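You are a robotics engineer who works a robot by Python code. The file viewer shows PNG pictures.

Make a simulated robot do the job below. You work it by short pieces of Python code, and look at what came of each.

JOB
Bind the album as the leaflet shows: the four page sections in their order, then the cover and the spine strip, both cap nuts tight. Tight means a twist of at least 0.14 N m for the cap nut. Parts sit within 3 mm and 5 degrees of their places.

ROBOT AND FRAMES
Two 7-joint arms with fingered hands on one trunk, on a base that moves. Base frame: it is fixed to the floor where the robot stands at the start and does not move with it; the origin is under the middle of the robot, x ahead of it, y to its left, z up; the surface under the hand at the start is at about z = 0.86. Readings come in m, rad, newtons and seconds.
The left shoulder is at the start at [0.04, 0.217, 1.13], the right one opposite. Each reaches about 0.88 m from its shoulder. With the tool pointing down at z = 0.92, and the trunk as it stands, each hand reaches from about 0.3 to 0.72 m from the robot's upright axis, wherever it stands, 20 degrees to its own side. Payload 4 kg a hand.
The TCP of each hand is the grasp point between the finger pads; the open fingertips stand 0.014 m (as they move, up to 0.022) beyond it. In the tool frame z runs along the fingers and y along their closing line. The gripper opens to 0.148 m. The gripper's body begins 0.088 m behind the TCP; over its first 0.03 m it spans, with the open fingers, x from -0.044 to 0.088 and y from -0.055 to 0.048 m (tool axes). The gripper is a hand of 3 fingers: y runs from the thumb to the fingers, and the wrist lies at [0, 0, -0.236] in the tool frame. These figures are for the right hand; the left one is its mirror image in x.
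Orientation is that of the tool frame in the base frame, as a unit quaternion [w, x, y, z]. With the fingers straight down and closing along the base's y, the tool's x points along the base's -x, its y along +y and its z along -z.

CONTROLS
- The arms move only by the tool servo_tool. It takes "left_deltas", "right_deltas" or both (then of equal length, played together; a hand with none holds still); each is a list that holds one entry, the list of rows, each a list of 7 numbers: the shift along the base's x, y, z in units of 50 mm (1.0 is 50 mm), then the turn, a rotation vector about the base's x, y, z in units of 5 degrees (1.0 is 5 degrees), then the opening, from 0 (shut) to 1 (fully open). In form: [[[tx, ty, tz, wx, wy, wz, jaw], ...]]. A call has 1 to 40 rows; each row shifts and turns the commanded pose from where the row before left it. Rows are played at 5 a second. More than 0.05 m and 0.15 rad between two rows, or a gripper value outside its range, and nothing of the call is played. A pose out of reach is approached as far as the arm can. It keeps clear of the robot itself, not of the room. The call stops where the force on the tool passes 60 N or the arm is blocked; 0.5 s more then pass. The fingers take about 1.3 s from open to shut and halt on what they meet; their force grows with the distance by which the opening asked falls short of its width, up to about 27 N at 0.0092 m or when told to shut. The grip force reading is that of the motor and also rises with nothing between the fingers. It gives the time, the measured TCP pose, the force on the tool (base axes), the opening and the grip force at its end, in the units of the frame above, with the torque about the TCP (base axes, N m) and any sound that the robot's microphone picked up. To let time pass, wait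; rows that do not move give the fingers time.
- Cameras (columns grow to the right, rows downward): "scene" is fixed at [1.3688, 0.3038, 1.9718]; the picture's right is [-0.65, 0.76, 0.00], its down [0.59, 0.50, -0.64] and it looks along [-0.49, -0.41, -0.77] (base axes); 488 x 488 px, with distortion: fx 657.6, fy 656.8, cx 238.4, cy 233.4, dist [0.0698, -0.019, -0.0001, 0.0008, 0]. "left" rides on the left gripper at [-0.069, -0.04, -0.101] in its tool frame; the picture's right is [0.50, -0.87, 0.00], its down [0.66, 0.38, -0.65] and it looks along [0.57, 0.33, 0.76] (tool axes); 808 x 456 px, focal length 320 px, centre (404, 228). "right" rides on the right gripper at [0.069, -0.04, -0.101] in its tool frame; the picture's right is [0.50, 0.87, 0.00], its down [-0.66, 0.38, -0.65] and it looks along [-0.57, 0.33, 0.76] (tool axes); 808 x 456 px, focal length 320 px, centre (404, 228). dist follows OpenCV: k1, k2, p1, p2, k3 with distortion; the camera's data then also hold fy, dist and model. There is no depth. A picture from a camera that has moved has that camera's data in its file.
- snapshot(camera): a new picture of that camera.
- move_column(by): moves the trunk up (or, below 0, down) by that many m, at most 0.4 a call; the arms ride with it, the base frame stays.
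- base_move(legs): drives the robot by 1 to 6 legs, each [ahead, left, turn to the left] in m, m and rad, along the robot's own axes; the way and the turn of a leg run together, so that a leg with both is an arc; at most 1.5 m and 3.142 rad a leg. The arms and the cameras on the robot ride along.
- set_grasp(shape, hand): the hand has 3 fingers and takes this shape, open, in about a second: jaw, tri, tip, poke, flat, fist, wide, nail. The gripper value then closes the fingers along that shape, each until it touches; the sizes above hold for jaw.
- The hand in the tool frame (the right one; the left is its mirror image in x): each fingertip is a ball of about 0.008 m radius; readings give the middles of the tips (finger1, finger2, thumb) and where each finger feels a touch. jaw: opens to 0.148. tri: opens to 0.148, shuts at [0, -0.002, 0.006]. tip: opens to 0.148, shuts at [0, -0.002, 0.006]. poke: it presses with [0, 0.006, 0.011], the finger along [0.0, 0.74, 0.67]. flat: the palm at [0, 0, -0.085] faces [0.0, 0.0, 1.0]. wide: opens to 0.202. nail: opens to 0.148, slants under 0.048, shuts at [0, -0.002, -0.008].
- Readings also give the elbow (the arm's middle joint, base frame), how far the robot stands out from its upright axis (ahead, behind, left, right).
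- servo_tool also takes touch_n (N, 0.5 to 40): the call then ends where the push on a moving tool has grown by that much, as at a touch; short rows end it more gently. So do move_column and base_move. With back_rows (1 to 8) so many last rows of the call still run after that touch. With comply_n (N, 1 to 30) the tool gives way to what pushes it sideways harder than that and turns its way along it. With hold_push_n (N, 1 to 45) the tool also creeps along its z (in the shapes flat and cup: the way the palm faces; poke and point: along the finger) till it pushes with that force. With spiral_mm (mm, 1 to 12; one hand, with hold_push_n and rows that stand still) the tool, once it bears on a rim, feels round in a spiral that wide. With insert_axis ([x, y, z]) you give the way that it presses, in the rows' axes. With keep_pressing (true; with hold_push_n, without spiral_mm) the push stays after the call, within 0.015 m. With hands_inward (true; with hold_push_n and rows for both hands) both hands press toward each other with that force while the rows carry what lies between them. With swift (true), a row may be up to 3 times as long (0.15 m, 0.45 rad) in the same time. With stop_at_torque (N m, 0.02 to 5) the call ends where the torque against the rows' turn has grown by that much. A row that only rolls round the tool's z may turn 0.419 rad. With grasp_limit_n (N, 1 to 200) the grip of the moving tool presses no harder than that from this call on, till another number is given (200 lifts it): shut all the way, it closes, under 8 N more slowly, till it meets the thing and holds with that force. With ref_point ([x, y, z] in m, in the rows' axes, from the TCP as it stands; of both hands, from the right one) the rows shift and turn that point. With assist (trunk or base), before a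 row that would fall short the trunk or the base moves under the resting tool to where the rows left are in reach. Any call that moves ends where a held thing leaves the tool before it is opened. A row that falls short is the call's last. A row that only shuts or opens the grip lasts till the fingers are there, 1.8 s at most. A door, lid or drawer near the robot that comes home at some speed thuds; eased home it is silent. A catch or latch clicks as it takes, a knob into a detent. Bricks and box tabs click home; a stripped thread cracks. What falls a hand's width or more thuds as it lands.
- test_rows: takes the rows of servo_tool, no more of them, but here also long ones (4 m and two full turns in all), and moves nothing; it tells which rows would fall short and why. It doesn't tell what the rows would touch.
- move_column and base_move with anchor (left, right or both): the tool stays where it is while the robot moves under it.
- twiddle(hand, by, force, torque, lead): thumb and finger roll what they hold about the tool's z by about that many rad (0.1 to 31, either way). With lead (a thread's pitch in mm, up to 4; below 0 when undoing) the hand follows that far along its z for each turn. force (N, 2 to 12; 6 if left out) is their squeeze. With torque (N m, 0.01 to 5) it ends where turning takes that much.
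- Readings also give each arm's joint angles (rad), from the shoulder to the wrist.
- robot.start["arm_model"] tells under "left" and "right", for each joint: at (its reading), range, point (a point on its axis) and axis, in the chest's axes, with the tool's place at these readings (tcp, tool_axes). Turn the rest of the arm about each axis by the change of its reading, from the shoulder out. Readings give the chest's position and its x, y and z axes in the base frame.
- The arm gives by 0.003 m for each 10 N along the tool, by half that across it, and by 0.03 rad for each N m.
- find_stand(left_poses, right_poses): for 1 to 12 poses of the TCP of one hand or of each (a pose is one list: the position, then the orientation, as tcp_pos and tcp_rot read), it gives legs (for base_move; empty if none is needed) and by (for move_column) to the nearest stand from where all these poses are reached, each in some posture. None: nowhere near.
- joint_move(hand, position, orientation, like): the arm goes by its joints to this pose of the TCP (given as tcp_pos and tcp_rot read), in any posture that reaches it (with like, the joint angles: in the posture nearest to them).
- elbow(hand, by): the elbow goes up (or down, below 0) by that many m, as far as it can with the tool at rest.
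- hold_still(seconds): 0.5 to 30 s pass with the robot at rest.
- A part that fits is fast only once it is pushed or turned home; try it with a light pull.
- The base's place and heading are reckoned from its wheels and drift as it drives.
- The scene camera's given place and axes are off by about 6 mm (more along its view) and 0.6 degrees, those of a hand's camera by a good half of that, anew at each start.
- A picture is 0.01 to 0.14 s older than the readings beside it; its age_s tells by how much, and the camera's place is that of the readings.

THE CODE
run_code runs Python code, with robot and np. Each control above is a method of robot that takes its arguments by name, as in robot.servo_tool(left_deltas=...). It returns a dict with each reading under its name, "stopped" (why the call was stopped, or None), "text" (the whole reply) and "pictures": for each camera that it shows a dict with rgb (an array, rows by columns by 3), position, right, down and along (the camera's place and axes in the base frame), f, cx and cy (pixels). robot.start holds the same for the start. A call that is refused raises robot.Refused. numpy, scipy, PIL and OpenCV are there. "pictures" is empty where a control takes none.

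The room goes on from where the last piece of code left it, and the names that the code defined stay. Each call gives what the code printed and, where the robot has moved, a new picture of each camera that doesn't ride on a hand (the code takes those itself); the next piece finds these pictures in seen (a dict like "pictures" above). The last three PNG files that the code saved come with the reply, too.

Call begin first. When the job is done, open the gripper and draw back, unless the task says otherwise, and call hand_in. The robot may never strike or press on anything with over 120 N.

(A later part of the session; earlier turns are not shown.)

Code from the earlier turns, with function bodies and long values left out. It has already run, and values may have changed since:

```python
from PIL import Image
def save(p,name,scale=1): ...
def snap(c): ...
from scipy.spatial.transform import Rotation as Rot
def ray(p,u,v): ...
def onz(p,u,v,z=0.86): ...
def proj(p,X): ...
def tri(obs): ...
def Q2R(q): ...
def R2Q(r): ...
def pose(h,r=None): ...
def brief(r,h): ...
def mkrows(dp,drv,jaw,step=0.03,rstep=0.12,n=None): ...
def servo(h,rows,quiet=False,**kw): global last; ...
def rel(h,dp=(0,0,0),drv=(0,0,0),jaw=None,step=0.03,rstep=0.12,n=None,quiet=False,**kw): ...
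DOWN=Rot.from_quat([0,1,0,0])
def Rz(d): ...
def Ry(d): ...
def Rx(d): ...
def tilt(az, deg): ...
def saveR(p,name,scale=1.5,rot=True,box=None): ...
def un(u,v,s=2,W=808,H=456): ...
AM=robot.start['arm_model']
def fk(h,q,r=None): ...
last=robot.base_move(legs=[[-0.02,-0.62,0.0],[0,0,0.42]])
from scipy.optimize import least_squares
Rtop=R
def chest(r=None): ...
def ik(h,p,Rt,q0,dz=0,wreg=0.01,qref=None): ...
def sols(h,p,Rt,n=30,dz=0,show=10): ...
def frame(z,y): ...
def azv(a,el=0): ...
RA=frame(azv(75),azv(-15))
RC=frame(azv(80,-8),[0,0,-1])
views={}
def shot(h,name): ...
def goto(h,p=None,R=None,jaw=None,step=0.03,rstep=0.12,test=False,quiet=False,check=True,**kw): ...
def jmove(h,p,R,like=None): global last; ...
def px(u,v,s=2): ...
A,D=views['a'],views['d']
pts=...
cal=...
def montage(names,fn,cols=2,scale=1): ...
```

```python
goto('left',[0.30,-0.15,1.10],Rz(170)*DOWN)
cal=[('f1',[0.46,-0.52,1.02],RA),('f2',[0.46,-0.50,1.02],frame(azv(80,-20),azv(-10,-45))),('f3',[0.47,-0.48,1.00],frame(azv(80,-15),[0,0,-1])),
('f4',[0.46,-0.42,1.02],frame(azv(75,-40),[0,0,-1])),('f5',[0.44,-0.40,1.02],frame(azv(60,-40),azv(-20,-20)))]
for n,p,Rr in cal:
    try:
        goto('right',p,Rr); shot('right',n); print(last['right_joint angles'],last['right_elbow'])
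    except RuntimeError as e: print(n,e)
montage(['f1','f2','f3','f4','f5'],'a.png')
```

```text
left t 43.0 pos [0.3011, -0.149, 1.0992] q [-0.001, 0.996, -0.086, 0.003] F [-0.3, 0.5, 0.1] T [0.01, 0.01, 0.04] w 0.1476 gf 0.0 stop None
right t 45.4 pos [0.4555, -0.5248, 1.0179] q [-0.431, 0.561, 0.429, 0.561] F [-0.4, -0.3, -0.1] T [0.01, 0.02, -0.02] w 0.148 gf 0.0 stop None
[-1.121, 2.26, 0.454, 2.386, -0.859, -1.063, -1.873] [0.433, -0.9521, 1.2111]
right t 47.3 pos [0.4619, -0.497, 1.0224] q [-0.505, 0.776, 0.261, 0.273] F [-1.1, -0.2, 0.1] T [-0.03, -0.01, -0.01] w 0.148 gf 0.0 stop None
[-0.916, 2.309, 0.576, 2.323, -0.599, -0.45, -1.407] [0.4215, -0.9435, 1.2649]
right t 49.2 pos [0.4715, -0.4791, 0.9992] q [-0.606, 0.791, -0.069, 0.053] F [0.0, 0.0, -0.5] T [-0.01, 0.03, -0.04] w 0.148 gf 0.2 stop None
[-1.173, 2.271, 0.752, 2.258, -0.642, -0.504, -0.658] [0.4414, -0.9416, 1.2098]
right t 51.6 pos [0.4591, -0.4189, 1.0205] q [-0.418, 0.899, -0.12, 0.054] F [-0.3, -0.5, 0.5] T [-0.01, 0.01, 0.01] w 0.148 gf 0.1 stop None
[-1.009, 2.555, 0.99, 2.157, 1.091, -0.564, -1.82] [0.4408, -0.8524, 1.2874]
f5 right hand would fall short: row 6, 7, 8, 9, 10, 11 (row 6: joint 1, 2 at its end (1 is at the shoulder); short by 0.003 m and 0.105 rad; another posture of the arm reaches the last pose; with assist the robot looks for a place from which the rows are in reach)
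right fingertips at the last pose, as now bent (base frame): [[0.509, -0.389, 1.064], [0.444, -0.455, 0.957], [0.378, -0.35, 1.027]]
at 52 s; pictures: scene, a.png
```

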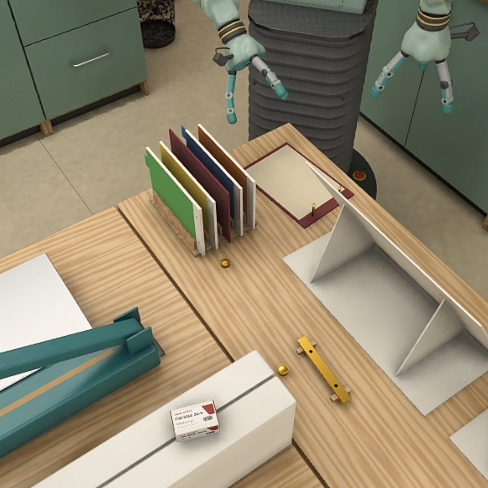

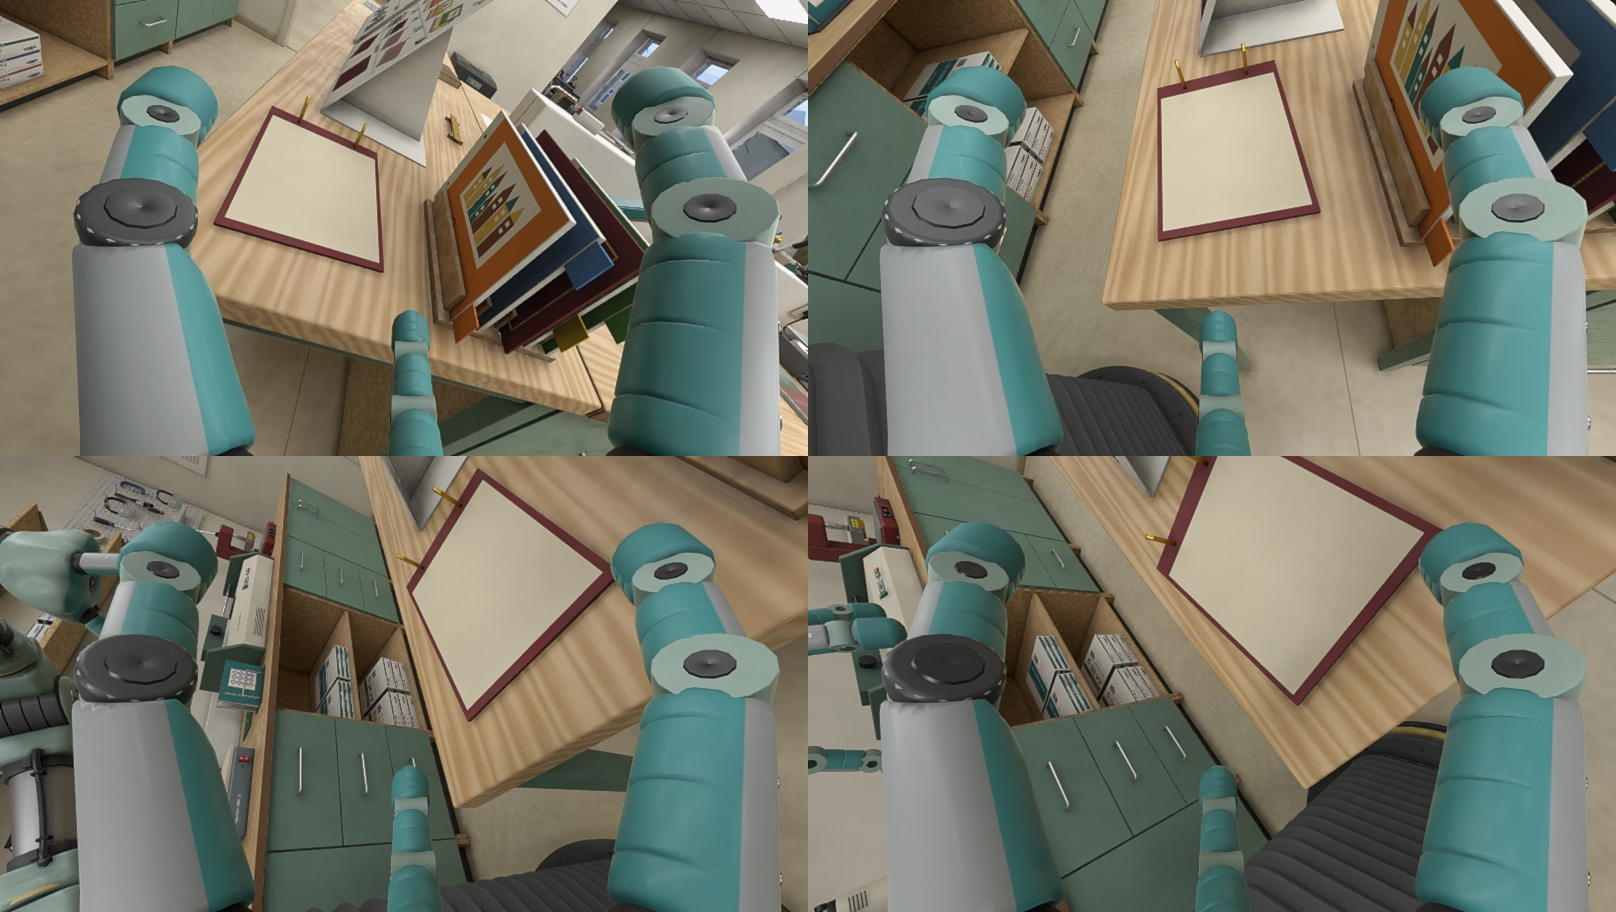

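```python
from scipy.ndimage import map_coordinates, gaussian_filter
views['top']=Rtop
hand_of={n:('left' if n.startswith('e') else 'right') for n in views}
CAL={'left':np.zeros(6),'right':np.zeros(6)}
def corr(p,h,c=None):
    c=CAL[h] if c is None else c
    M=np.c_[p['right'],p['down'],p['along']]; U,_,Vt=np.linalg.svd(M); M=U@Vt
    M2=M@Rot.from_rotvec(c[3:6]).as_matrix()
    q=dict(p); q['position']=p['position']+M@c[:3]; q['right'],q['down'],q['along']=M2.T; return q
def V(n): return corr(views[n],hand_of[n])
def shot(h,name):
    r=robot.snapshot(camera=h); p=r['pictures'][h]
    p['tcp']=pose(h); p['tcpR']=pose('right'); p['tcpL']=pose('left'); views[name]=p; hand_of[name]=h; return corr(p,h)
# rough endpaper corners from the masks
obs={}
def paper_edges(n,seed):
    im=views[n]['rgb'].astype(float); g=im[...,1]
    from scipy.ndimage import label, binary_erosion
    u,v=np.round(seed).astype(int); u=np.clip(u,5,800); v=np.clip(v,8,450)
    ref=np.median(im[v-3:v+4,u-3:u+4].reshape(-1,3),0)
    m=(gaussian_filter(g,0.5)>ref[1]*0.72)&(im[...,0]>ref[0]*0.72)
    lab,_=label(binary_erosion(m,iterations=2)); m=lab==lab[v,u]
    return m,ref
E=views['e'];F=views['f1']
P0=np.array([tri([(E,*px(443,304)),(F,224,222)])[0],tri([(E,*px(854,138)),(F,275,117)])[0],tri([(E,*px(940,417)),(F,375,159)])[0],tri([(E,*px(614,513)),(F,380,262)])[0]])
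print(P0)
def edge_pts(p,X0,X1,inside,w=6,N=40,ch=1):
    g=p['rgb'].astype(float); out=[]
    a,b=proj(p,[X0,X1]); d=(b-a)/np.linalg.norm(b-a); nrm=np.array([-d[1],d[0]])
    if (proj(p,inside)[0]-a)@nrm>0: nrm=-nrm
    for t in np.linspace(0.06,0.94,N):
        c=proj(p,X0+(X1-X0)*t)[0]; s=np.arange(-w,w+.01,0.25); xy=c+s[:,None]*nrm
        if xy.min()<1 or xy[:,0].max()>806 or xy[:,1].max()>454: continue
        prof=np.array([map_coordinates(g[...,k],[xy[:,1],xy[:,0]],order=1) for k in range(3)])
        gr=-np.gradient(gaussian_filter(prof[ch],2)); i=np.argmax(gr)
        if i<5 or i>len(s)-6 or gr[i]<4: continue
        o=prof[:,min(i+7,len(s)-1)]; ii=prof[:,max(i-8,0)]
        if not(o[0]>o[1]*1.15 and ii[1]>0.9*ii[0]): continue
        den=gr[i-1]-2*gr[i]+gr[i+1]; off=0.5*(gr[i-1]-gr[i+1])/den if den else 0
        out.append(c+(s[i]+off*0.25)*nrm)
    return np.array(out)
names=['e','e1','e2','e3','e4','e5','a','top','d','f1','f2','f3','f4']
def rect(x):
    c=np.array([x[0],x[1],x[2]]);u=azv(x[3]);v=azv(x[3]-90)
    return np.array([c-u*x[4]/2-v*x[5]/2,c+u*x[4]/2-v*x[5]/2,c+u*x[4]/2+v*x[5]/2,c-u*x[4]/2+v*x[5]/2])
xr=np.r_[P0.mean(0),80.3,np.linalg.norm(P0[1]-P0[0]),np.linalg.norm(P0[3]-P0[0])]
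for it,w in enumerate((9,6,4)):
    P=rect(xr); ED={(n,k):edge_pts(V(n),P[k],P[(k+1)%4],P.mean(0),w) for n in names for k in range(4)}
    ED={k:v for k,v in ED.items() if len(v)>8}
    def res(x,detail=False):
        P=rect(x[:6]); c={'left':x[6:12],'right':x[12:18]}; out=[];dd={}
        for (n,k),e in ED.items():
            p=corr(views[n],hand_of[n],c[hand_of[n]]); a,b=proj(p,[P[k],P[(k+1)%4]]); d=(b-a)/np.linalg.norm(b-a)
            r=(e-a)@np.array([-d[1],d[0]]); out.append(r*0.3); dd[(n,k)]=(round(float(np.median(r)),2),len(r))
        if detail: return dd
        return np.concatenate(out+[x[6:9]/0.004,x[9:12]/0.007,x[12:15]/0.004,x[15:18]/0.007])
    s=least_squares(res,np.r_[xr,CAL['left'],CAL['right']],loss='soft_l1',f_scale=0.5,x_scale=np.r_[.001,.001,.001,.1,[.001]*14])
    xr=s.x[:6];CAL['left']=s.x[6:12];CAL['right']=s.x[12:18]
    print(xr,CAL)
print(res(s.x,True))
```

```text
[[ 0.4006 -0.3954  0.8583]
 [ 0.4325 -0.1978  0.8617]
 [ 0.5752 -0.22    0.863 ]
 [ 0.5456 -0.4162  0.8622]]
[ 0.4875 -0.3074  0.8644 80.6164  0.1961  0.1441] {'left': array([-0.0018,  0.0011,  0.0002, -0.0028,  0.0002,  0.0118]), 'right': array([-0.0032, -0.0021,  0.0066, -0.0001,  0.0024,  0.0037])}
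[ 0.4875 -0.3074  0.8644 80.6242  0.1961  0.1441] {'left': array([-0.0018,  0.0011,  0.0002, -0.0028,  0.0002,  0.0117]), 'right': array([-0.0032, -0.0022,  0.0066, -0.0002,  0.0024,  0.0037])}
[ 0.4874 -0.3074  0.8644 80.6448  0.1961  0.1442] {'left': array([-0.0019,  0.001 ,  0.0001, -0.0029,  0.0003,  0.0115]), 'right': array([-0.0032, -0.0021,  0.0066, -0.0001,  0.0024,  0.0036])}
{('e', 0): (-1.48, 40), ('e', 1): (0.4, 40), ('e', 2): (0.24, 40), ('e', 3): (-0.9, 40), ('e1', 0): (0.64, 40), ('e1', 1): (-2.87, 34), ('e1', 2): (-0.89, 40), ('e1', 3): (1.14, 40), ('e2', 0): (-0.35, 35), ('e2', 2): (0.33, 29), ('e2', 3): (0.88, 40), ('e3', 0): (0.31, 40), ('e3', 1): (0.49, 40), ('e3', 2): (-0.22, 40), ('e3', 3): (-0.24, 40), ('e4', 0): (1.01, 38), ('e4', 1): (0.36, 40), ('e4', 2): (-0.28, 40), ('e4', 3): (0.66, 38), ('e5', 0): (0.61, 23), ('e5', 1): (0.29, 20), ('e5', 2): (-0.96, 40), ('e5', 3): (-0.6, 40), ('a', 0): (-0.43, 40), ('a', 1): (-0.53, 40), ('a', 2): (0.1, 40), ('a', 3): (0.34, 40), ('top', 0): (-0.17, 40), ('top', 1): (0.69, 40), ('top', 2): (0.28, 40), ('top', 3): (-0.7, 40), ('d', 1): (0.42, 34), ('d', 2): (-0.28, 40), ('d', 3): (-0.99, 23), ('f1', 0): (-0.48, 40), ('f1', 1): (-1.03, 40), ('f1', 2): (-0.1, 40), ('f1', 3): (0.66, 40), ('f2', 0): (-1.0, 40), ('f2', 1): (0.77, 40), ('f2', 2): (1.68, 40), ('f2', 3): (-0.13, 40), ('f3', 0): (-0.66, 40), ('f3', 1): (-0.01, 40), ('f3', 2): (0.63, 40), ('f3', 3): (-0.8, 40), ('f4', 0): (1.1, 40), ('f4', 1): (0.41, 35), ('f4', 2): (-0.73, 25), ('f4', 3): (0.02, 40)}
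at 52 s; pictures: none, as the robot has not moved
```

```python
goto('right',[0.50,-0.58,1.05],frame(azv(78,-10),azv(-10,-45)))
goto('right',[0.60,-0.66,1.0],RA)
print(last['right_joint angles'],last['right_elbow'])
last=robot.elbow(hand='right',by=-0.25)
print(last['right_joint angles'],last['right_elbow'],last['stopped'])
o=sols('right',[0.60,-0.66,1.0],RA)
```

```text
Traceback (most recent call last):
  File "code19", line 2, in <module>
    goto('right',[0.50,-0.58,1.05],frame(azv(78,-10),azv(-10,-45)))
    ~~~~^^^^^^^^^^^^^^^^^^^^^^^^^^^^^^^^^^^^^^^^^^^^^^^^^^^^^^^^^^^
  File "code12", line 11, in goto
    raise RuntimeError(t['text'])
RuntimeError: right hand would fall short: row 9 (row 9: joint 1 at its end (1 is at the shoulder); short by 0.014 m and 0.087 rad; another posture of the arm reaches the last pose; with assist the robot looks for a place from which the rows are in reach)
right fingertips at the last pose, as now bent (base frame): [[0.58, -0.588, 1.07], [0.479, -0.585, 0.97], [0.446, -0.554, 1.105]]
at 52 s; pictures: scene
```

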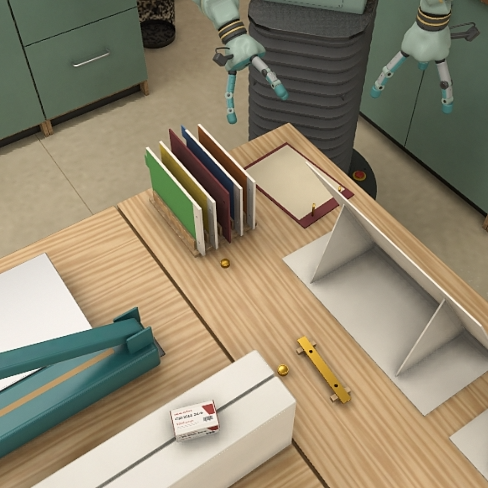

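```python
goto('right',[0.50,-0.66,1.10])
print(last['right_joint angles'],last['right_elbow'])
goto('right',[0.56,-0.72,1.10],frame(azv(78,-10),azv(-10,-45)))
print(last['right_joint angles'],last['right_elbow'])
o=sols('right',[0.62,-0.68,1.02],RA)
```

```text
right t 54.6 pos [0.4989, -0.6606, 1.0988] q [-0.42, 0.898, -0.12, 0.053] F [-0.7, -0.2, 0.6] T [-0.02, 0.01, 0.03] w 0.148 gf 0.1 stop None
[-0.607, 1.81, 0.899, 2.18, 2.227, -0.942, -3.002] [0.3269, -1.0868, 1.2112]
Traceback (most recent call last):
  File "code20", line 4, in <module>
    goto('right',[0.56,-0.72,1.10],frame(azv(78,-10),azv(-10,-45)))
    ~~~~^^^^^^^^^^^^^^^^^^^^^^^^^^^^^^^^^^^^^^^^^^^^^^^^^^^^^^^^^^^
  File "code12", line 11, in goto
    raise RuntimeError(t['text'])
RuntimeError: right hand would fall short: row 2, 3, 4, 5, 6, 7, 8, 9 (row 2: joint 1, 7 at its end (1 is at the shoulder); short by 0.012 m and 0.105 rad; another posture of the arm reaches the last pose; with assist the robot looks for a place from which the rows are in reach)
right fingertips at the last pose, as now bent (base frame): [[0.641, -0.728, 1.121], [0.54, -0.725, 1.021], [0.508, -0.693, 1.155]]
at 55 s; pictures: scene
```

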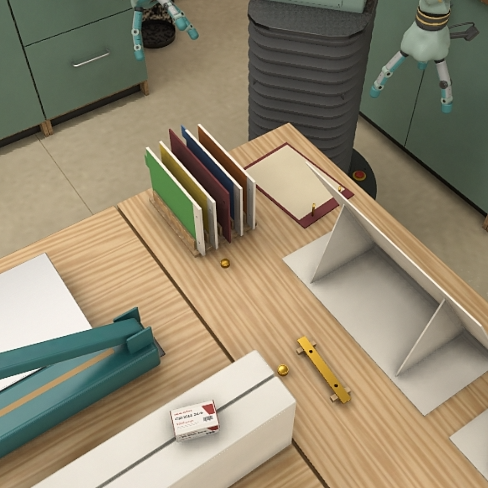

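```python
def ik_sw(h,p,Rt,sw,branch,base=None,dz=0):
    # sw: elbow swivel, 0 = straight down, + = outward
    if base is None: c,C=chest()
    else: c=np.array([base[0],base[1],1.13]);C=Rz(base[2]).as_matrix()
    c=c+[0,0,dz]
    pl=C.T@(np.array(p)-c); Rl=C.T@Rt.as_matrix()
    sh=np.array(AM[h]['point'][1]); w=pl-0.236*Rl[:,2]; a=(w-sh)/np.linalg.norm(w-sh)
    if np.linalg.norm(w-sh)>0.635: return None
    dn=np.array([0,0,-1.]);dn-=a*(dn@a);dn/=np.linalg.norm(dn); out=np.cross(dn,a)*(1 if h=='right' else -1)
    if h=='right' and out[1]>0 and a[0]>0: out=-out
    def f(q):
        pp,Rm,o=fk(h,q); e=o[3]-sh
        return np.r_[(pp-pl)*5,Rot.from_matrix(Rm@Rl.T).as_rotvec(),0.5*(np.arctan2(e@out,e@dn)-np.radians(sw))]
    best=None
    for j5,j7 in ((1.5,1),(-1.5,-1),(0,2),(0,-2)):
        s=least_squares(f,[0.6,0.4,-np.radians(sw),1.7,j5,branch*1.0,j7],max_nfev=40,method='lm')
        q=(s.x+np.pi)%(2*np.pi)-np.pi
        if s.cost<1e-6 and np.sign(q[5])==branch and q[3]>0: return q,C@fk(h,q)[2][3]+c
    return None
keys={'A':([0.615,-0.465,0.96],RA),'A5':([0.745,-0.50,0.96],RA),'Aup':([0.74,-0.50,1.16],RA),'C':([0.473,-0.40,0.92],RC)}
for base,dz in (((-0.017,-0.62,25),0),((-0.017,-0.62,25),-0.1),((0.15,-0.85,45),0)):
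  for sw in (0,25,50):
    for br in (-1,1):
        print('base',base,dz,'sw',sw,'br',br)
        for k,(p,Rr) in keys.items():
            o=ik_sw('right',p,Rr,sw,br,base,dz)
            print('   ',k,None if o is None else (np.round(o[0],2),np.round(o[1],2)))
```

```text
base (-0.017, -0.62, 25) 0 sw 0 br -1
    A (array([ 0.52,  0.1 ,  0.17,  1.62,  1.67, -1.37,  1.03]), array([ 0.31, -0.75,  0.83]))
    A5 (array([ 0.87,  0.24,  0.2 ,  0.89,  1.89, -1.41,  0.64]), array([ 0.41, -0.76,  0.93]))
    Aup (array([ 1.12,  0.28,  0.13,  1.12,  1.76, -1.52,  1.17]), array([ 0.45, -0.76,  1.01]))
    C (array([ 0.3 , -0.01, -0.04,  1.98,  1.41, -1.42,  2.85]), array([ 0.23, -0.74,  0.79]))
base (-0.017, -0.62, 25) 0 sw 0 br 1
    A (array([ 0.52,  0.1 ,  0.17,  1.62, -2.25,  1.37, -2.89]), array([ 0.31, -0.75,  0.83]))
    A5 (array([ 0.87,  0.24,  0.2 ,  0.89, -2.06,  1.41,  2.98]), array([ 0.41, -0.76,  0.93]))
    Aup (array([ 1.12,  0.28,  0.13,  1.12, -2.27,  1.52, -2.85]), array([ 0.45, -0.76,  1.01]))
    C (array([ 0.3 , -0.01, -0.04,  1.98, -2.55,  1.42, -1.1 ]), array([ 0.23, -0.74,  0.79]))
base (-0.017, -0.62, 25) 0 sw 25 br -1
    A (array([ 0.52,  0.37, -0.17,  1.62,  1.75, -0.95,  0.97]), array([ 0.34, -0.83,  0.85]))
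    A5 (array([ 0.87,  0.41, -0.21,  0.89,  2.19, -1.15,  0.53]), array([ 0.42, -0.81,  0.94]))
    Aup (array([ 1.13,  0.48, -0.26,  1.12,  1.99, -1.19,  1.08]), array([ 0.45, -0.82,  1.02]))
    C (array([ 0.37,  0.29, -0.35,  1.98,  1.31, -1.  ,  2.96]), array([ 0.29, -0.82,  0.81]))
base (-0.017, -0.62, 25) 0 sw 25 br 1
    A (array([ 0.52,  0.37, -0.17,  1.62, -1.89,  0.95, -2.68]), array([ 0.34, -0.83,  0.85]))
    A5 (array([ 0.87,  0.41, -0.21,  0.89, -1.58,  1.15,  3.04]), array([ 0.42, -0.81,  0.94]))
    Aup (array([ 1.13,  0.48, -0.26,  1.12, -1.81,  1.19, -2.71]), array([ 0.45, -0.82,  1.02]))
    C (array([ 0.37,  0.29, -0.35,  1.98, -2.36,  1.  , -0.72]), array([ 0.29, -0.82,  0.81]))
base (-0.017, -0.62, 25) 0 sw 50 br -1
    A (array([ 0.63,  0.63, -0.56,  1.62,  1.94, -0.54,  0.81]), array([ 0.37, -0.9 ,  0.9 ]))
    A5 (array([ 0.95,  0.55, -0.65,  0.89,  2.59, -0.94,  0.32]), array([ 0.43, -0.84,  0.97]))
    Aup (array([ 1.24,  0.66, -0.71,  1.12,  2.31, -0.89,  0.89]), array([ 0.46, -0.87,  1.06]))
    C (array([ 0.54,  0.57, -0.73,  1.98,  1.1 , -0.6 , -3.1 ]), array([ 0.35, -0.88,  0.87]))
base (-0.017, -0.62, 25) 0 sw 50 br 1
    A (array([ 0.63,  0.63, -0.56,  1.62, -1.48,  0.54, -2.61]), array([ 0.37, -0.9 ,  0.9 ]))
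    A5 (array([ 0.95,  0.55, -0.65,  0.89, -1.04,  0.94,  2.97]), array([ 0.43, -0.84,  0.97]))
    Aup (array([ 1.24,  0.66, -0.71,  1.12, -1.31,  0.89, -2.72]), array([ 0.46, -0.87,  1.06]))
    C (array([ 0.54,  0.57, -0.73,  1.98, -2.35,  0.6 , -0.26]), array([ 0.35, -0.88,  0.87]))
base (-0.017, -0.62, 25) -0.1 sw 0 br -1
    A (array([ 0.68,  0.13,  0.16,  1.74,  1.61, -1.49,  1.35]), array([ 0.36, -0.74,  0.77]))
    A5 (array([ 0.97,  0.26,  0.17,  1.06,  1.81, -1.46,  0.94]), array([ 0.43, -0.76,  0.86]))
    Aup (array([ 1.34,  0.3 ,  0.07,  1.02,  1.74, -1.55,  1.3 ]), array([ 0.47, -0.75,  0.98]))
    C (array([ 0.5 , -0.02, -0.04,  2.11,  1.43, -1.67, -3.05]), array([ 0.29, -0.71,  0.73]))
base (-0.017, -0.62, 25) -0.1 sw 0 br 1
    A (array([ 0.68,  0.13,  0.16,  1.74, -2.39,  1.49, -2.65]), array([ 0.36, -0.74,  0.77]))
    A5 (array([ 0.97,  0.26,  0.17,  1.06, -2.18,  1.46, -3.05]), array([ 0.43, -0.76,  0.86]))
    Aup (array([ 1.34,  0.3 ,  0.07,  1.02, -2.31,  1.55, -2.76]), array([ 0.47, -0.75,  0.98]))
    C (array([ 0.5 , -0.02, -0.04,  2.11, -2.72,  1.67, -0.91]), array([ 0.29, -0.71,  0.73]))
base (-0.017, -0.62, 25) -0.1 sw 25 br -1
    A (array([ 0.68,  0.42, -0.17,  1.74,  1.64, -1.05,  1.33]), array([ 0.38, -0.83,  0.79]))
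    A5 (array([ 0.97,  0.45, -0.22,  1.06,  2.06, -1.15,  0.83]), array([ 0.43, -0.82,  0.87]))
    Aup (array([ 1.36,  0.49, -0.34,  1.02,  1.99, -1.26,  1.22]), array([ 0.47, -0.81,  0.99]))
    C (array([ 0.56,  0.3 , -0.34,  2.11,  1.31, -1.24, -2.96]), array([ 0.34, -0.8 ,  0.75]))
base (-0.017, -0.62, 25) -0.1 sw 25 br 1
    A (array([ 0.68,  0.42, -0.17,  1.74, -2.07,  1.05, -2.38]), array([ 0.38, -0.83,  0.79]))
    A5 (array([ 0.97,  0.45, -0.22,  1.06, -1.71,  1.15, -2.94]), array([ 0.43, -0.82,  0.87]))
    Aup (array([ 1.36,  0.49, -0.34,  1.02, -1.85,  1.26, -2.62]), array([ 0.47, -0.81,  0.99]))
    C (array([ 0.56,  0.3 , -0.34,  2.11, -2.51,  1.24, -0.5 ]), array([ 0.34, -0.8 ,  0.75]))
base (-0.017, -0.62, 25) -0.1 sw 50 br -1
    A (array([ 0.8 ,  0.68, -0.57,  1.74,  1.7 , -0.62,  1.27]), array([ 0.41, -0.9 ,  0.85]))
    A5 (array([ 1.07,  0.62, -0.66,  1.06,  2.42, -0.88,  0.63]), array([ 0.44, -0.86,  0.9 ]))
    Aup (array([ 1.48,  0.64, -0.79,  1.02,  2.31, -0.98,  1.05]), array([ 0.47, -0.85,  1.03]))
    C (array([ 0.74,  0.58, -0.7 ,  2.11,  1.12, -0.83, -2.76]), array([ 0.39, -0.87,  0.82]))
base (-0.017, -0.62, 25) -0.1 sw 50 br 1
    A (array([ 0.8 ,  0.68, -0.57,  1.74, -1.76,  0.62, -2.18]), array([ 0.41, -0.9 ,  0.85]))
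    A5 (array([ 1.07,  0.62, -0.66,  1.06, -1.19,  0.88, -2.98]), array([ 0.44, -0.86,  0.9 ]))
    Aup (array([ 1.48,  0.64, -0.79,  1.02, -1.35,  0.98, -2.61]), array([ 0.47, -0.85,  1.03]))
    C (array([ 0.74,  0.58, -0.7 ,  2.11, -2.46,  0.83, -0.05]), array([ 0.39, -0.87,  0.82]))
base (0.15, -0.85, 45) 0 sw 0 br -1
    A (array([ 0.3 , -0.04, -0.11,  2.01,  0.83, -0.98,  1.42]), array([ 0.41, -0.87,  0.79]))
    A5 (array([ 0.46,  0.08,  0.16,  1.73,  1.24, -1.06,  1.14]), array([ 0.49, -0.87,  0.82]))
    Aup (array([ 0.85,  0.13,  0.11,  1.89,  1.17, -1.51,  1.75]), array([ 0.57, -0.81,  0.92]))
    C (array([ 0.26, -0.14, -0.47,  2.  ,  0.43, -1.02, -2.99]), array([ 0.37, -0.85,  0.79]))
base (0.15, -0.85, 45) 0 sw 0 br 1
    A (array([ 0.3 , -0.04, -0.11,  2.01, -2.83,  0.98, -2.24]), array([ 0.41, -0.87,  0.79]))
    A5 (array([ 0.46,  0.08,  0.16,  1.73, -2.47,  1.06, -2.58]), array([ 0.49, -0.87,  0.82]))
    Aup (array([ 0.85,  0.13,  0.11,  1.89, -2.85,  1.51, -2.27]), array([ 0.57, -0.81,  0.92]))
    C (array([ 0.26, -0.14, -0.47,  2.  ,  3.02,  1.02, -0.39]), array([ 0.37, -0.85,  0.79]))
base (0.15, -0.85, 45) 0 sw 25 br -1
    A (array([ 0.39,  0.27, -0.42,  2.01,  0.53, -0.76,  1.9 ]), array([ 0.5 , -0.92,  0.81]))
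    A5 (array([ 0.47,  0.37, -0.17,  1.73,  1.15, -0.7 ,  1.34]), array([ 0.54, -0.94,  0.84]))
    Aup (array([ 0.86,  0.43, -0.21,  1.89,  1.12, -1.17,  1.94]), array([ 0.63, -0.89,  0.94]))
    C (array([ 0.44,  0.12, -0.77,  2.  ,  0.23, -0.99, -2.46]), array([ 0.47, -0.87,  0.81]))
base (0.15, -0.85, 45) 0 sw 25 br 1
    A (array([ 0.39,  0.27, -0.42,  2.01, -3.01,  0.76, -1.63]), array([ 0.5 , -0.92,  0.81]))
    A5 (array([ 0.47,  0.37, -0.17,  1.73, -2.36,  0.7 , -2.16]), array([ 0.54, -0.94,  0.84]))
    Aup (array([ 0.86,  0.43, -0.21,  1.89, -2.66,  1.17, -1.84]), array([ 0.63, -0.89,  0.94]))
    C (array([ 0.44,  0.12, -0.77,  2.  ,  2.85,  0.99,  0.15]), array([ 0.47, -0.87,  0.81]))
base (0.15, -0.85, 45) 0 sw 50 br -1
    A (array([ 0.58,  0.53, -0.79,  2.01,  0.11, -0.7 ,  2.58]), array([ 0.59, -0.96,  0.87]))
    A5 (array([ 0.58,  0.63, -0.56,  1.73,  0.78, -0.37,  1.82]), array([ 0.61, -0.99,  0.89]))
    Aup (array([ 1.  ,  0.71, -0.6 ,  1.89,  0.97, -0.84,  2.21]), array([ 0.67, -0.96,  1.  ]))
    C (array([ 0.71,  0.31, -1.13,  2.  ,  0.07, -1.05, -1.92]), array([ 0.56, -0.87,  0.87]))
base (0.15, -0.85, 45) 0 sw 50 br 1
    A (array([ 0.58,  0.53, -0.79,  2.01,  2.89,  0.7 , -0.92]), array([ 0.59, -0.96,  0.87]))
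    A5 (array([ 0.58,  0.63, -0.56,  1.73, -2.55,  0.37, -1.51]), array([ 0.61, -0.99,  0.89]))
    Aup (array([ 1.  ,  0.71, -0.6 ,  1.89, -2.61,  0.84, -1.37]), array([ 0.67, -0.96,  1.  ]))
    C (array([ 0.71,  0.31, -1.13,  2.  ,  2.65,  1.05,  0.66]), array([ 0.56, -0.87,  0.87]))
at 55 s; pictures: none, as the robot has not moved
```

```python
Robs=tilt(0,22)*Rz(30)*DOWN
for base,dz in (((0.04,-0.68,25),-0.1),((0.06,-0.70,35),-0.1),((0.06,-0.66,25),-0.05),((0.05,-0.70,30),-0.05)):
  for sw in (20,35):
        print('base',base,dz,'sw',sw)
        for k,(p,Rr) in keys.items():
            o=ik_sw('right',p,Rr,sw,1,base,dz)
            print('   ',k,None if o is None else (np.round(o[0],2),np.round(o[1],2)))
print(sols('left',[0.46,-0.2,0.98],Robs,dz=-0.08,show=4) and '')
```

```text
base (0.04, -0.68, 25) -0.1 sw 20
    A (array([ 0.64,  0.26, -0.23,  1.89, -2.36,  1.09, -2.2 ]), array([ 0.42, -0.84,  0.77]))
    A5 (array([ 0.86,  0.33, -0.17,  1.35, -1.97,  1.09, -2.66]), array([ 0.47, -0.84,  0.83]))
    Aup (array([ 1.25,  0.36, -0.24,  1.32, -2.14,  1.26, -2.35]), array([ 0.52, -0.83,  0.95]))
    C (array([ 0.56,  0.12, -0.47,  2.17, -2.8 ,  1.31, -0.41]), array([ 0.37, -0.8 ,  0.74]))
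base (0.04, -0.68, 25) -0.1 sw 35
    A (array([ 0.71,  0.44, -0.43,  1.89, -2.28,  0.84, -1.98]), array([ 0.44, -0.89,  0.79]))
    A5 (array([ 0.9 ,  0.47, -0.41,  1.35, -1.72,  0.87, -2.6 ]), array([ 0.48, -0.88,  0.85]))
    Aup (array([ 1.31,  0.49, -0.49,  1.32, -1.89,  1.05, -2.26]), array([ 0.52, -0.87,  0.97]))
    C (array([ 0.67,  0.29, -0.66,  2.17, -2.78,  1.11, -0.12]), array([ 0.42, -0.84,  0.77]))
base (0.06, -0.7, 35) -0.1 sw 20
    A (array([ 0.52,  0.34, -0.09,  2.08, -2.5 ,  1.14, -2.08]), array([ 0.45, -0.84,  0.75]))
    A5 (array([ 0.69,  0.45, -0.01,  1.61, -2.1 ,  1.1 , -2.48]), array([ 0.49, -0.85,  0.8 ]))
    Aup (array([ 1.14,  0.53, -0.14,  1.57, -2.26,  1.32, -2.18]), array([ 0.56, -0.83,  0.93]))
    C (array([ 0.49,  0.19, -0.39,  2.31, -2.96,  1.39, -0.33]), array([ 0.4 , -0.79,  0.73]))
base (0.06, -0.7, 35) -0.1 sw 35
    A (array([ 0.56,  0.54, -0.28,  2.08, -2.47,  0.9 , -1.81]), array([ 0.48, -0.89,  0.78]))
    A5 (array([ 0.71,  0.61, -0.22,  1.61, -1.9 ,  0.85, -2.36]), array([ 0.51, -0.9 ,  0.82]))
    Aup (array([ 1.19,  0.68, -0.37,  1.57, -2.05,  1.08, -2.04]), array([ 0.57, -0.88,  0.95]))
    C (array([ 0.59,  0.37, -0.58,  2.31, -2.97,  1.23, -0.02]), array([ 0.45, -0.83,  0.76]))
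base (0.06, -0.66, 25) -0.05 sw 20
    A (array([ 0.49,  0.28, -0.19,  1.95, -2.31,  1.03, -2.28]), array([ 0.4 , -0.84,  0.78]))
    A5 (array([ 0.71,  0.34, -0.12,  1.43, -1.94,  1.08, -2.73]), array([ 0.46, -0.84,  0.84]))
    Aup (array([ 1.08,  0.4 , -0.18,  1.5 , -2.15,  1.26, -2.33]), array([ 0.53, -0.83,  0.95]))
    C (array([ 0.4 ,  0.17, -0.48,  2.21, -2.77,  1.19, -0.45]), array([ 0.35, -0.81,  0.76]))
base (0.06, -0.66, 25) -0.05 sw 35
    A (array([ 0.55,  0.45, -0.4 ,  1.95, -2.23,  0.78, -2.06]), array([ 0.43, -0.89,  0.81]))
    A5 (array([ 0.75,  0.49, -0.35,  1.43, -1.69,  0.85, -2.67]), array([ 0.47, -0.88,  0.86]))
    Aup (array([ 1.14,  0.54, -0.42,  1.5 , -1.92,  1.02, -2.21]), array([ 0.53, -0.87,  0.97]))
    C (array([ 0.51,  0.34, -0.67,  2.21, -2.8 ,  1.01, -0.14]), array([ 0.4 , -0.85,  0.79]))
base (0.05, -0.7, 30) -0.05 sw 20
    A (array([ 0.5 ,  0.28, -0.18,  1.92, -2.37,  0.99, -2.23]), array([ 0.41, -0.85,  0.79]))
    A5 (array([ 0.71,  0.36, -0.1 ,  1.42, -1.96,  1.03, -2.69]), array([ 0.47, -0.85,  0.84]))
    Aup (array([ 1.08,  0.42, -0.17,  1.49, -2.2 ,  1.23, -2.3 ]), array([ 0.53, -0.84,  0.95]))
    C (array([ 0.42,  0.16, -0.47,  2.16, -2.83,  1.16, -0.4 ]), array([ 0.36, -0.82,  0.76]))
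base (0.05, -0.7, 30) -0.05 sw 35
    A (array([ 0.55,  0.46, -0.39,  1.92, -2.32,  0.75, -1.99]), array([ 0.44, -0.9 ,  0.81]))
    A5 (array([ 0.74,  0.51, -0.33,  1.42, -1.72,  0.8 , -2.62]), array([ 0.48, -0.89,  0.86]))
    Aup (array([ 1.13,  0.57, -0.41,  1.49, -1.98,  1.  , -2.17]), array([ 0.54, -0.88,  0.97]))
    C (array([ 0.53,  0.33, -0.66,  2.16, -2.87,  0.99, -0.08]), array([ 0.41, -0.86,  0.79]))
[ 2.08  0.61 -1.95  1.51 -1.7   1.39 -1.03] elbow [ 0.1  -0.12  1.2 ] margin 0.62
[ 2.08  0.61 -1.95  1.51  2.23 -1.4   2.91] elbow [ 0.1  -0.12  1.2 ] margin 0.10
[ 1.52  0.56 -0.97  1.51  2.11 -2.24 -2.97] elbow [ 0.15 -0.12  1.05] margin 0.03
[-1.02  2.55  1.13  1.51  2.26 -1.34  2.87] elbow [ 0.1  -0.13  1.21] margin 0.02
at 55 s; pictures: none, as the robot has not moved
```

```python
goto('right',[0.52,-0.72,1.22])
goto('left',[0.30,-0.15,1.18])
last=robot.move_column(by=-0.1); brief(last,'right'); print(last['chest position'])
q,el=ik_sw('right',[0.60,-0.66,1.10],RA,30,1); print(q,el,last['right_joint angles'])
jmove('right',[0.60,-0.66,1.10],RA,like=q)
```

```text
right t 56.1 pos [0.5204, -0.7201, 1.2215] q [-0.42, 0.898, -0.12, 0.053] F [-0.3, 0.3, 0.5] T [-0.02, 0.01, 0.03] w 0.148 gf 0.1 stop None
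left t 57.3 pos [0.2988, -0.1526, 1.18] q [0.0, 0.996, -0.086, 0.001] F [-0.1, -0.5, -0.4] T [0.0, 0.0, -0.03] w 0.1476 gf 0.1 stop None
right t 59.2 pos [0.5202, -0.718, 1.1235] q [-0.42, 0.898, -0.119, 0.054] F [0.2, 0.0, -1.5] T [-0.03, 0.01, -0.04] w 0.148 gf 0.1 stop None
[-0.0125, -0.6217, 1.032]
[ 0.7417  0.857   0.0878  1.8438 -1.7266  1.2816 -2.2993] [ 0.3931 -0.9765  0.8789] [-0.525, 1.843, 1.145, 1.838, 2.649, -1.44, -2.995]
right t 66.8 pos [0.6011, -0.661, 1.1003] q [-0.43, 0.561, 0.43, 0.562] F [-0.3, 0.1, -0.2] T [-0.02, 0.01, 0.0] w 0.148 gf 0.0 stop None
[-0.501, 1.878, 0.485, 1.861, -2.529, -0.534, -0.12] [0.3317, -1.0818, 1.1269]
at 67 s; pictures: scene
```

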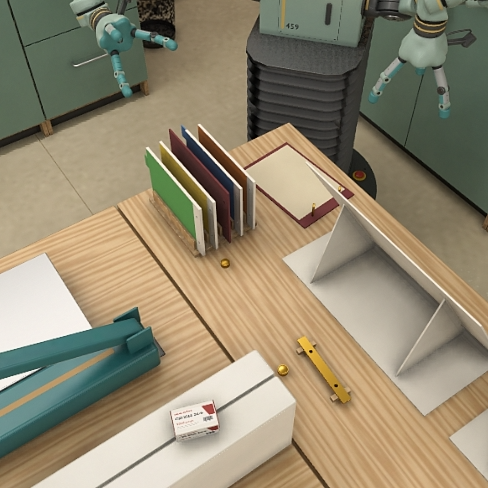

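```python
print(last['text'][-600:])
last=robot.elbow(hand='right',by=-0.25)
print(last['right_joint angles'],last['right_elbow'],last['stopped']);print(last['text'][-500:])
```

```text
orce: [-0.3, 0.1, -0.2]
right_wrist_torque: [-0.02, 0.01, 0.0]
right_width: 0.148
right_finger_force: 0.0
right_shape: jaw
right_fingertips: [[0.0711, 0.041, 0.0062], [-0.0705, 0.0405, 0.0067], [-0.0005, -0.0824, 0.0056]]
right_joint angles: [-0.501, 1.878, 0.485, 1.861, -2.529, -0.534, -0.12]
right_elbow: [0.3317, -1.0818, 1.1269]
trunk travel left (down, up): [-0.201, 0.305]
robot x, y, heading: [-0.0168, -0.6245, 0.437]
stands out: [0.591, 0.276, 0.513, 0.635]
chest position: [-0.0121, -0.6202, 1.0304]
chest axes: [[0.9066, 0.4219, -0.0037], [-0.4219, 0.9067, 0.0008], [0.0037, 0.0009, 1.0]]
[-0.689, 1.806, 0.745, 1.862, -2.798, -0.492, 0.084] [0.3346, -1.0841, 1.0994] None
, [-0.0705, 0.0405, 0.0067], [-0.0005, -0.0824, 0.0056]]
right_joint angles: [-0.689, 1.806, 0.745, 1.862, -2.798, -0.492, 0.084]
right_elbow: [0.3346, -1.0841, 1.0994]
right hand out of reach, approached as far as the arm can: row 1
trunk travel left (down, up): [-0.201, 0.305]
robot x, y, heading: [-0.0168, -0.6245, 0.437]
stands out: [0.591, 0.276, 0.514, 0.639]
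chest position: [-0.0125, -0.6236, 1.0325]
chest axes: [[0.9066, 0.4219, -0.0037], [-0.4219, 0.9067, 0.0008], [0.0036, 0.0009, 1.0]]
at 68 s; pictures: scene
```

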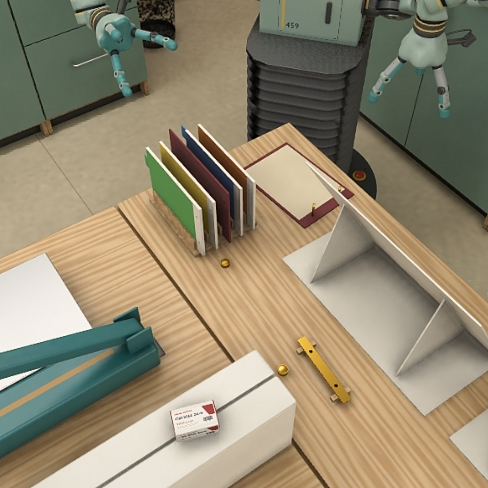

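```python
def fkw(h,q):
    c,C=chest(); p,Rm,o=fk(h,q); return C@p+c,Rot.from_matrix(C@Rm),(C@o.T).T+c
q0=np.array(last['right_joint angles']); qt=q.copy()
for t in np.linspace(0,1,9):
    p,Rr,o=fkw('right',q0+(qt-q0)*t); print(round(t,2),p,Rr.apply([0,0,1]),o[3])
```

```text
0.0 [ 0.5958 -0.6628  1.1036] [0.2622 0.965  0.0026] [ 0.3343 -1.0856  1.1006]
0.12 [ 0.6425 -0.734   1.1514] [0.5104 0.8427 0.1712] [ 0.3084 -1.109   1.0753]
0.25 [ 0.6755 -0.807   1.1692] [0.6953 0.6709 0.2577] [ 0.2909 -1.1223  1.0405]
0.38 [ 0.6973 -0.8621  1.1578] [0.8148 0.5228 0.2507] [ 0.2839 -1.1245  1.0004]
0.5 [ 0.7099 -0.8834  1.1273] [0.8708 0.4594 0.1751] [ 0.2882 -1.1153  0.9598]
0.62 [ 0.7123 -0.8645  1.0942] [0.8578 0.5078 0.079 ] [ 0.3035 -1.0948  0.9234]
0.75 [ 0.6989 -0.8101  1.0744] [0.76   0.6498 0.0096] [ 0.3281 -1.064   0.8955]
0.88 [ 0.6629 -0.7357  1.0768] [ 0.5604  0.8281 -0.0115] [ 0.3592 -1.0245  0.88  ]
1.0 [ 0.6    -0.6619  1.1002] [ 0.2588  0.9659 -0.0002] [ 0.3931 -0.9784  0.8792]
at 68 s; pictures: none, as the robot has not moved
```

```python
qm=q0+(qt-q0)*0.5; p,Rr,o=fkw('right',qm)
jmove('right',p,Rr,like=qm)
jmove('right',[0.60,-0.66,1.10],RA,like=qt)
```

```text
right t 71.7 pos [0.7091, -0.8829, 1.1262] q [-0.24, 0.634, 0.108, 0.727] F [0.3, 0.3, 0.8] T [-0.01, -0.01, -0.01] w 0.148 gf 0.0 stop None
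[0.291, 1.878, -0.422, 1.864, -0.927, -0.445, -1.59] [0.2598, -1.1226, 1.1338]
right t 74.7 pos [0.601, -0.6607, 1.0997] q [-0.431, 0.561, 0.428, 0.562] F [0.0, -0.9, 0.1] T [-0.01, -0.03, -0.02] w 0.148 gf 0.1 stop None
[-0.361, 2.04, 0.173, 1.861, -2.068, -0.698, -0.424] [0.3276, -1.0625, 1.1785]
at 75 s; pictures: scene
```

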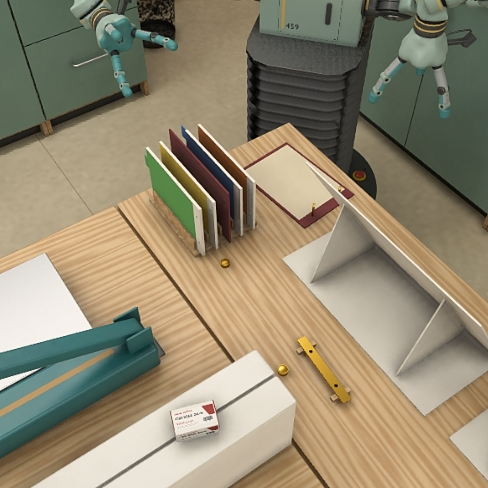

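```python
def ik_sw2(h,p,Rt,sw,branch,base=None,dz=0):
    if base is None: c,C=chest()
    else: c=np.array([base[0],base[1],1.13]);C=Rz(base[2]).as_matrix()
    c=c+[0,0,dz]
    pl=C.T@(np.array(p)-c); Rl=C.T@Rt.as_matrix()
    sh=np.array(AM[h]['point'][1]); w=pl-0.236*Rl[:,2]; a=(w-sh)/np.linalg.norm(w-sh)
    if np.linalg.norm(w-sh)>0.635: return None
    dn=np.array([0,0,-1.]);dn-=a*(dn@a);dn/=np.linalg.norm(dn); out=np.cross(dn,a)*(1 if h=='right' else -1)
    def f(q):
        pp,Rm,o=fk(h,q); e=o[3]-sh
        return np.r_[(pp-pl)*5,Rot.from_matrix(Rm@Rl.T).as_rotvec(),0.5*(np.arctan2(e@out,e@dn)-np.radians(sw))]
    for j5,j7 in ((0,2),(0,-2),(1.5,1),(-1.5,-1),(2.8,0),(-2,2)):
        s=least_squares(f,[1.3,0.6,-np.radians(sw),1.7,j5,branch*1.0,j7],max_nfev=60,method='lm')
        q=(s.x+np.pi)%(2*np.pi)-np.pi
        if s.cost<1e-6 and np.sign(q[5])==branch and q[3]>0 and q[1]<1.57: return q,C@fk(h,q)[2][3]+c
    return None
for base,dz in (((-0.017,-0.62,25),0),((-0.017,-0.62,25),-0.1),((0.2,-0.88,50),-0.05)):
  for sw in (85,105,125):
    for br in (-1,1):
        print('base',base,dz,'sw',sw,'br',br)
        for k,(p,Rr) in keys.items():
            o=ik_sw2('right',p,Rr,sw,br,base,dz)
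            print('   ',k,None if o is None else (np.round(o[0],2).tolist(),np.round(o[1],2).tolist()))
```

```text
base (-0.017, -0.62, 25) 0 sw 85 br -1
    A ([1.05, 0.86, -1.33, 1.62, -2.6, -0.22, -0.79], [0.42, -0.94, 1.01])
    A5 ([1.18, 0.68, -1.35, 0.89, -2.89, -0.81, -0.12], [0.45, -0.87, 1.02])
    Aup ([1.57, 0.79, -1.47, 1.12, 3.11, -0.64, 0.34], [0.46, -0.9, 1.14])
    C ([1.04, 0.77, -1.47, 1.98, -0.2, -0.3, -1.64], [0.43, -0.91, 0.99])
base (-0.017, -0.62, 25) 0 sw 85 br 1
    A ([1.05, 0.86, -1.33, 1.62, 0.43, 0.22, 2.25], [0.42, -0.94, 1.01])
    A5 ([1.18, 0.68, -1.35, 0.89, -0.17, 0.81, 2.6], [0.45, -0.87, 1.02])
    Aup ([1.57, 0.79, -1.47, 1.12, -0.36, 0.64, -3.13], [0.46, -0.9, 1.14])
    C ([1.04, 0.77, -1.47, 1.98, 2.79, 0.3, 1.35], [0.43, -0.91, 0.99])
base (-0.017, -0.62, 25) 0 sw 105 br -1
    A ([1.38, 0.85, -1.85, 1.62, -1.74, -0.48, -1.32], [0.45, -0.92, 1.08])
    A5 ([1.35, 0.68, -1.78, 0.89, -2.38, -0.86, -0.35], [0.46, -0.86, 1.06])
    Aup ([1.79, 0.77, -1.94, 1.12, -2.55, -0.66, -0.04], [0.46, -0.89, 1.18])
    C ([1.39, 0.73, -1.95, 1.98, -0.75, -0.52, -0.79], [0.46, -0.88, 1.07])
base (-0.017, -0.62, 25) 0 sw 105 br 1
    A ([1.38, 0.85, -1.85, 1.62, 1.16, 0.48, 1.58], [0.45, -0.92, 1.08])
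    A5 ([1.35, 0.68, -1.78, 0.89, 0.3, 0.86, 2.34], [0.46, -0.86, 1.06])
    Aup ([1.79, 0.77, -1.94, 1.12, 0.25, 0.66, 2.76], [0.46, -0.89, 1.18])
    C ([1.39, 0.73, -1.95, 1.98, 2.12, 0.52, 2.08], [0.46, -0.88, 1.07])
base (-0.017, -0.62, 25) 0 sw 125 br -1
    A ([1.66, 0.74, -2.32, 1.62, -1.37, -0.81, -1.31], [0.46, -0.89, 1.14])
    A5 ([1.5, 0.62, -2.19, 0.89, -1.92, -1.0, -0.48], [0.47, -0.84, 1.09])
    Aup ([1.97, 0.68, -2.37, 1.12, -2.01, -0.82, -0.28], [0.45, -0.87, 1.23])
    C ([1.65, 0.59, -2.36, 1.98, -0.82, -0.83, -0.37], [0.47, -0.84, 1.14])
base (-0.017, -0.62, 25) 0 sw 125 br 1
    A ([1.66, 0.74, -2.32, 1.62, 1.34, 0.81, 1.41], [0.46, -0.89, 1.14])
    A5 ([1.5, 0.62, -2.19, 0.89, 0.69, 1.0, 2.13], [0.47, -0.84, 1.09])
    Aup ([1.97, 0.68, -2.37, 1.12, 0.71, 0.82, 2.44], [0.45, -0.87, 1.23])
    C ([1.65, 0.59, -2.36, 1.98, 1.89, 0.83, 2.33], [0.47, -0.84, 1.14])
base (-0.017, -0.62, 25) -0.1 sw 85 br -1
    A ([1.28, 0.92, -1.38, 1.74, 3.11, -0.08, -0.1], [0.44, -0.95, 0.97])
    A5 ([1.36, 0.76, -1.4, 1.06, -3.03, -0.68, 0.08], [0.46, -0.89, 0.98])
    Aup ([1.79, 0.74, -1.55, 1.02, 3.05, -0.72, 0.59], [0.46, -0.88, 1.1])
    C ([1.27, 0.81, -1.46, 2.11, 0.33, -0.43, -1.89], [0.45, -0.91, 0.95])
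base (-0.017, -0.62, 25) -0.1 sw 85 br 1
    A ([1.28, 0.92, -1.38, 1.74, -0.08, 0.08, 3.01], [0.44, -0.95, 0.97])
    A5 ([1.36, 0.76, -1.4, 1.06, -0.24, 0.68, 2.88], [0.46, -0.89, 0.98])
    Aup ([1.79, 0.74, -1.55, 1.02, -0.47, 0.72, -2.93], [0.46, -0.88, 1.1])
    C ([1.27, 0.81, -1.46, 2.11, -3.03, 0.43, 1.04], [0.45, -0.91, 0.95])
base (-0.017, -0.62, 25) -0.1 sw 105 br -1
    A ([1.65, 0.9, -1.93, 1.74, -1.62, -0.35, -1.35], [0.45, -0.94, 1.04])
    A5 ([1.57, 0.75, -1.86, 1.06, -2.45, -0.73, -0.25], [0.46, -0.89, 1.02])
    Aup ([1.98, 0.71, -1.99, 1.02, -2.68, -0.72, 0.26], [0.45, -0.88, 1.14])
    C ([1.64, 0.77, -1.95, 2.11, -0.37, -0.48, -0.99], [0.46, -0.89, 1.04])
base (-0.017, -0.62, 25) -0.1 sw 105 br 1
    A ([1.65, 0.9, -1.93, 1.74, 1.35, 0.35, 1.62], [0.45, -0.94, 1.04])
    A5 ([1.57, 0.75, -1.86, 1.06, 0.32, 0.73, 2.52], [0.46, -0.89, 1.02])
    Aup ([1.98, 0.71, -1.99, 1.02, 0.09, 0.72, 3.03], [0.45, -0.88, 1.14])
    C ([1.64, 0.77, -1.95, 2.11, 2.52, 0.48, 1.91], [0.46, -0.89, 1.04])
base (-0.017, -0.62, 25) -0.1 sw 125 br -1
    A ([1.94, 0.77, -2.41, 1.74, -1.32, -0.7, -1.28], [0.45, -0.9, 1.11])
    A5 ([1.75, 0.68, -2.29, 1.06, -1.94, -0.89, -0.43], [0.47, -0.87, 1.07])
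    Aup ([2.13, 0.63, -2.4, 1.02, -2.14, -0.84, 0.02], [0.44, -0.86, 1.18])
    C ([1.93, 0.63, -2.37, 2.11, -0.66, -0.73, -0.4], [0.46, -0.85, 1.12])
base (-0.017, -0.62, 25) -0.1 sw 125 br 1
    A ([1.94, 0.77, -2.41, 1.74, 1.46, 0.7, 1.5], [0.45, -0.9, 1.11])
    A5 ([1.75, 0.68, -2.29, 1.06, 0.74, 0.89, 2.25], [0.47, -0.87, 1.07])
    Aup ([2.13, 0.63, -2.4, 1.02, 0.56, 0.84, 2.73], [0.44, -0.86, 1.18])
    C ([1.92, 0.63, -2.37, 2.11, 2.11, 0.73, 2.36], [0.46, -0.85, 1.12])
base (0.2, -0.88, 50) -0.05 sw 85 br -1
    A ([1.2, 0.69, -1.54, 2.17, -0.02, -1.22, -2.79], [0.73, -0.91, 0.97])
    A5 ([1.11, 0.93, -1.35, 1.96, -0.2, -0.66, -2.9], [0.74, -1.0, 0.98])
    Aup ([1.69, 0.96, -1.47, 2.02, 0.55, -0.76, 3.09], [0.75, -0.99, 1.11])
    C ([1.27, 0.3, -1.68, 2.08, 0.23, -1.52, -1.14], [0.67, -0.78, 0.97])
base (0.2, -0.88, 50) -0.05 sw 85 br 1
    A ([1.2, 0.69, -1.54, 2.17, 2.45, 1.22, -0.32], [0.73, -0.91, 0.97])
    A5 ([1.11, 0.93, -1.35, 1.96, 2.6, 0.66, -0.09], [0.74, -1.0, 0.98])
    Aup ([1.69, 0.96, -1.47, 2.02, -2.99, 0.76, -0.45], [0.75, -0.99, 1.11])
    C ([1.27, 0.3, -1.68, 2.08, 2.49, 1.52, 1.12], [0.67, -0.78, 0.97])
base (0.2, -0.88, 50) -0.05 sw 105 br -1
    A ([1.53, 0.64, -1.97, 2.17, -0.03, -1.38, -2.39], [0.74, -0.88, 1.06])
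    A5 ([1.52, 0.92, -1.93, 1.96, -0.39, -0.84, -2.37], [0.75, -0.98, 1.06])
    Aup ([2.11, 0.91, -2.05, 2.02, 0.21, -0.69, -2.67], [0.74, -1.0, 1.2])
    C ([1.53, 0.23, -1.98, 2.08, 0.29, -1.6, -0.77], [0.66, -0.75, 1.05])
base (0.2, -0.88, 50) -0.05 sw 105 br 1
    A ([1.53, 0.64, -1.97, 2.17, 2.33, 1.38, -0.03], [0.74, -0.88, 1.06])
    A5 ([1.52, 0.92, -1.93, 1.96, 2.31, 0.84, 0.33], [0.75, -0.98, 1.06])
    Aup ([2.11, 0.91, -2.05, 2.02, 3.0, 0.69, 0.12], [0.74, -1.0, 1.2])
    C ([1.53, 0.23, -1.98, 2.08, 2.48, 1.6, 1.42], [0.66, -0.75, 1.05])
base (0.2, -0.88, 50) -0.05 sw 125 br -1
    A ([1.79, 0.49, -2.34, 2.17, 0.02, -1.56, -2.0], [0.72, -0.84, 1.13])
    A5 ([1.84, 0.77, -2.41, 1.96, -0.42, -1.08, -1.96], [0.75, -0.94, 1.13])
    Aup ([2.4, 0.74, -2.5, 2.02, -0.11, -0.74, -2.09], [0.7, -0.98, 1.27])
    C ([1.75, 0.09, -2.25, 2.08, 0.37, -1.67, -0.41], [0.63, -0.72, 1.13])
base (0.2, -0.88, 50) -0.05 sw 125 br 1
    A ([1.79, 0.49, -2.34, 2.17, 2.25, 1.56, 0.23], [0.72, -0.84, 1.13])
    A5 ([1.84, 0.77, -2.41, 1.96, 2.15, 1.08, 0.6], [0.75, -0.94, 1.13])
    Aup ([2.4, 0.74, -2.5, 2.02, 2.65, 0.74, 0.67], [0.7, -0.98, 1.27])
    C ([1.75, 0.09, -2.25, 2.08, 2.5, 1.67, 1.72], [0.63, -0.72, 1.13])
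at 75 s; pictures: none, as the robot has not moved
```

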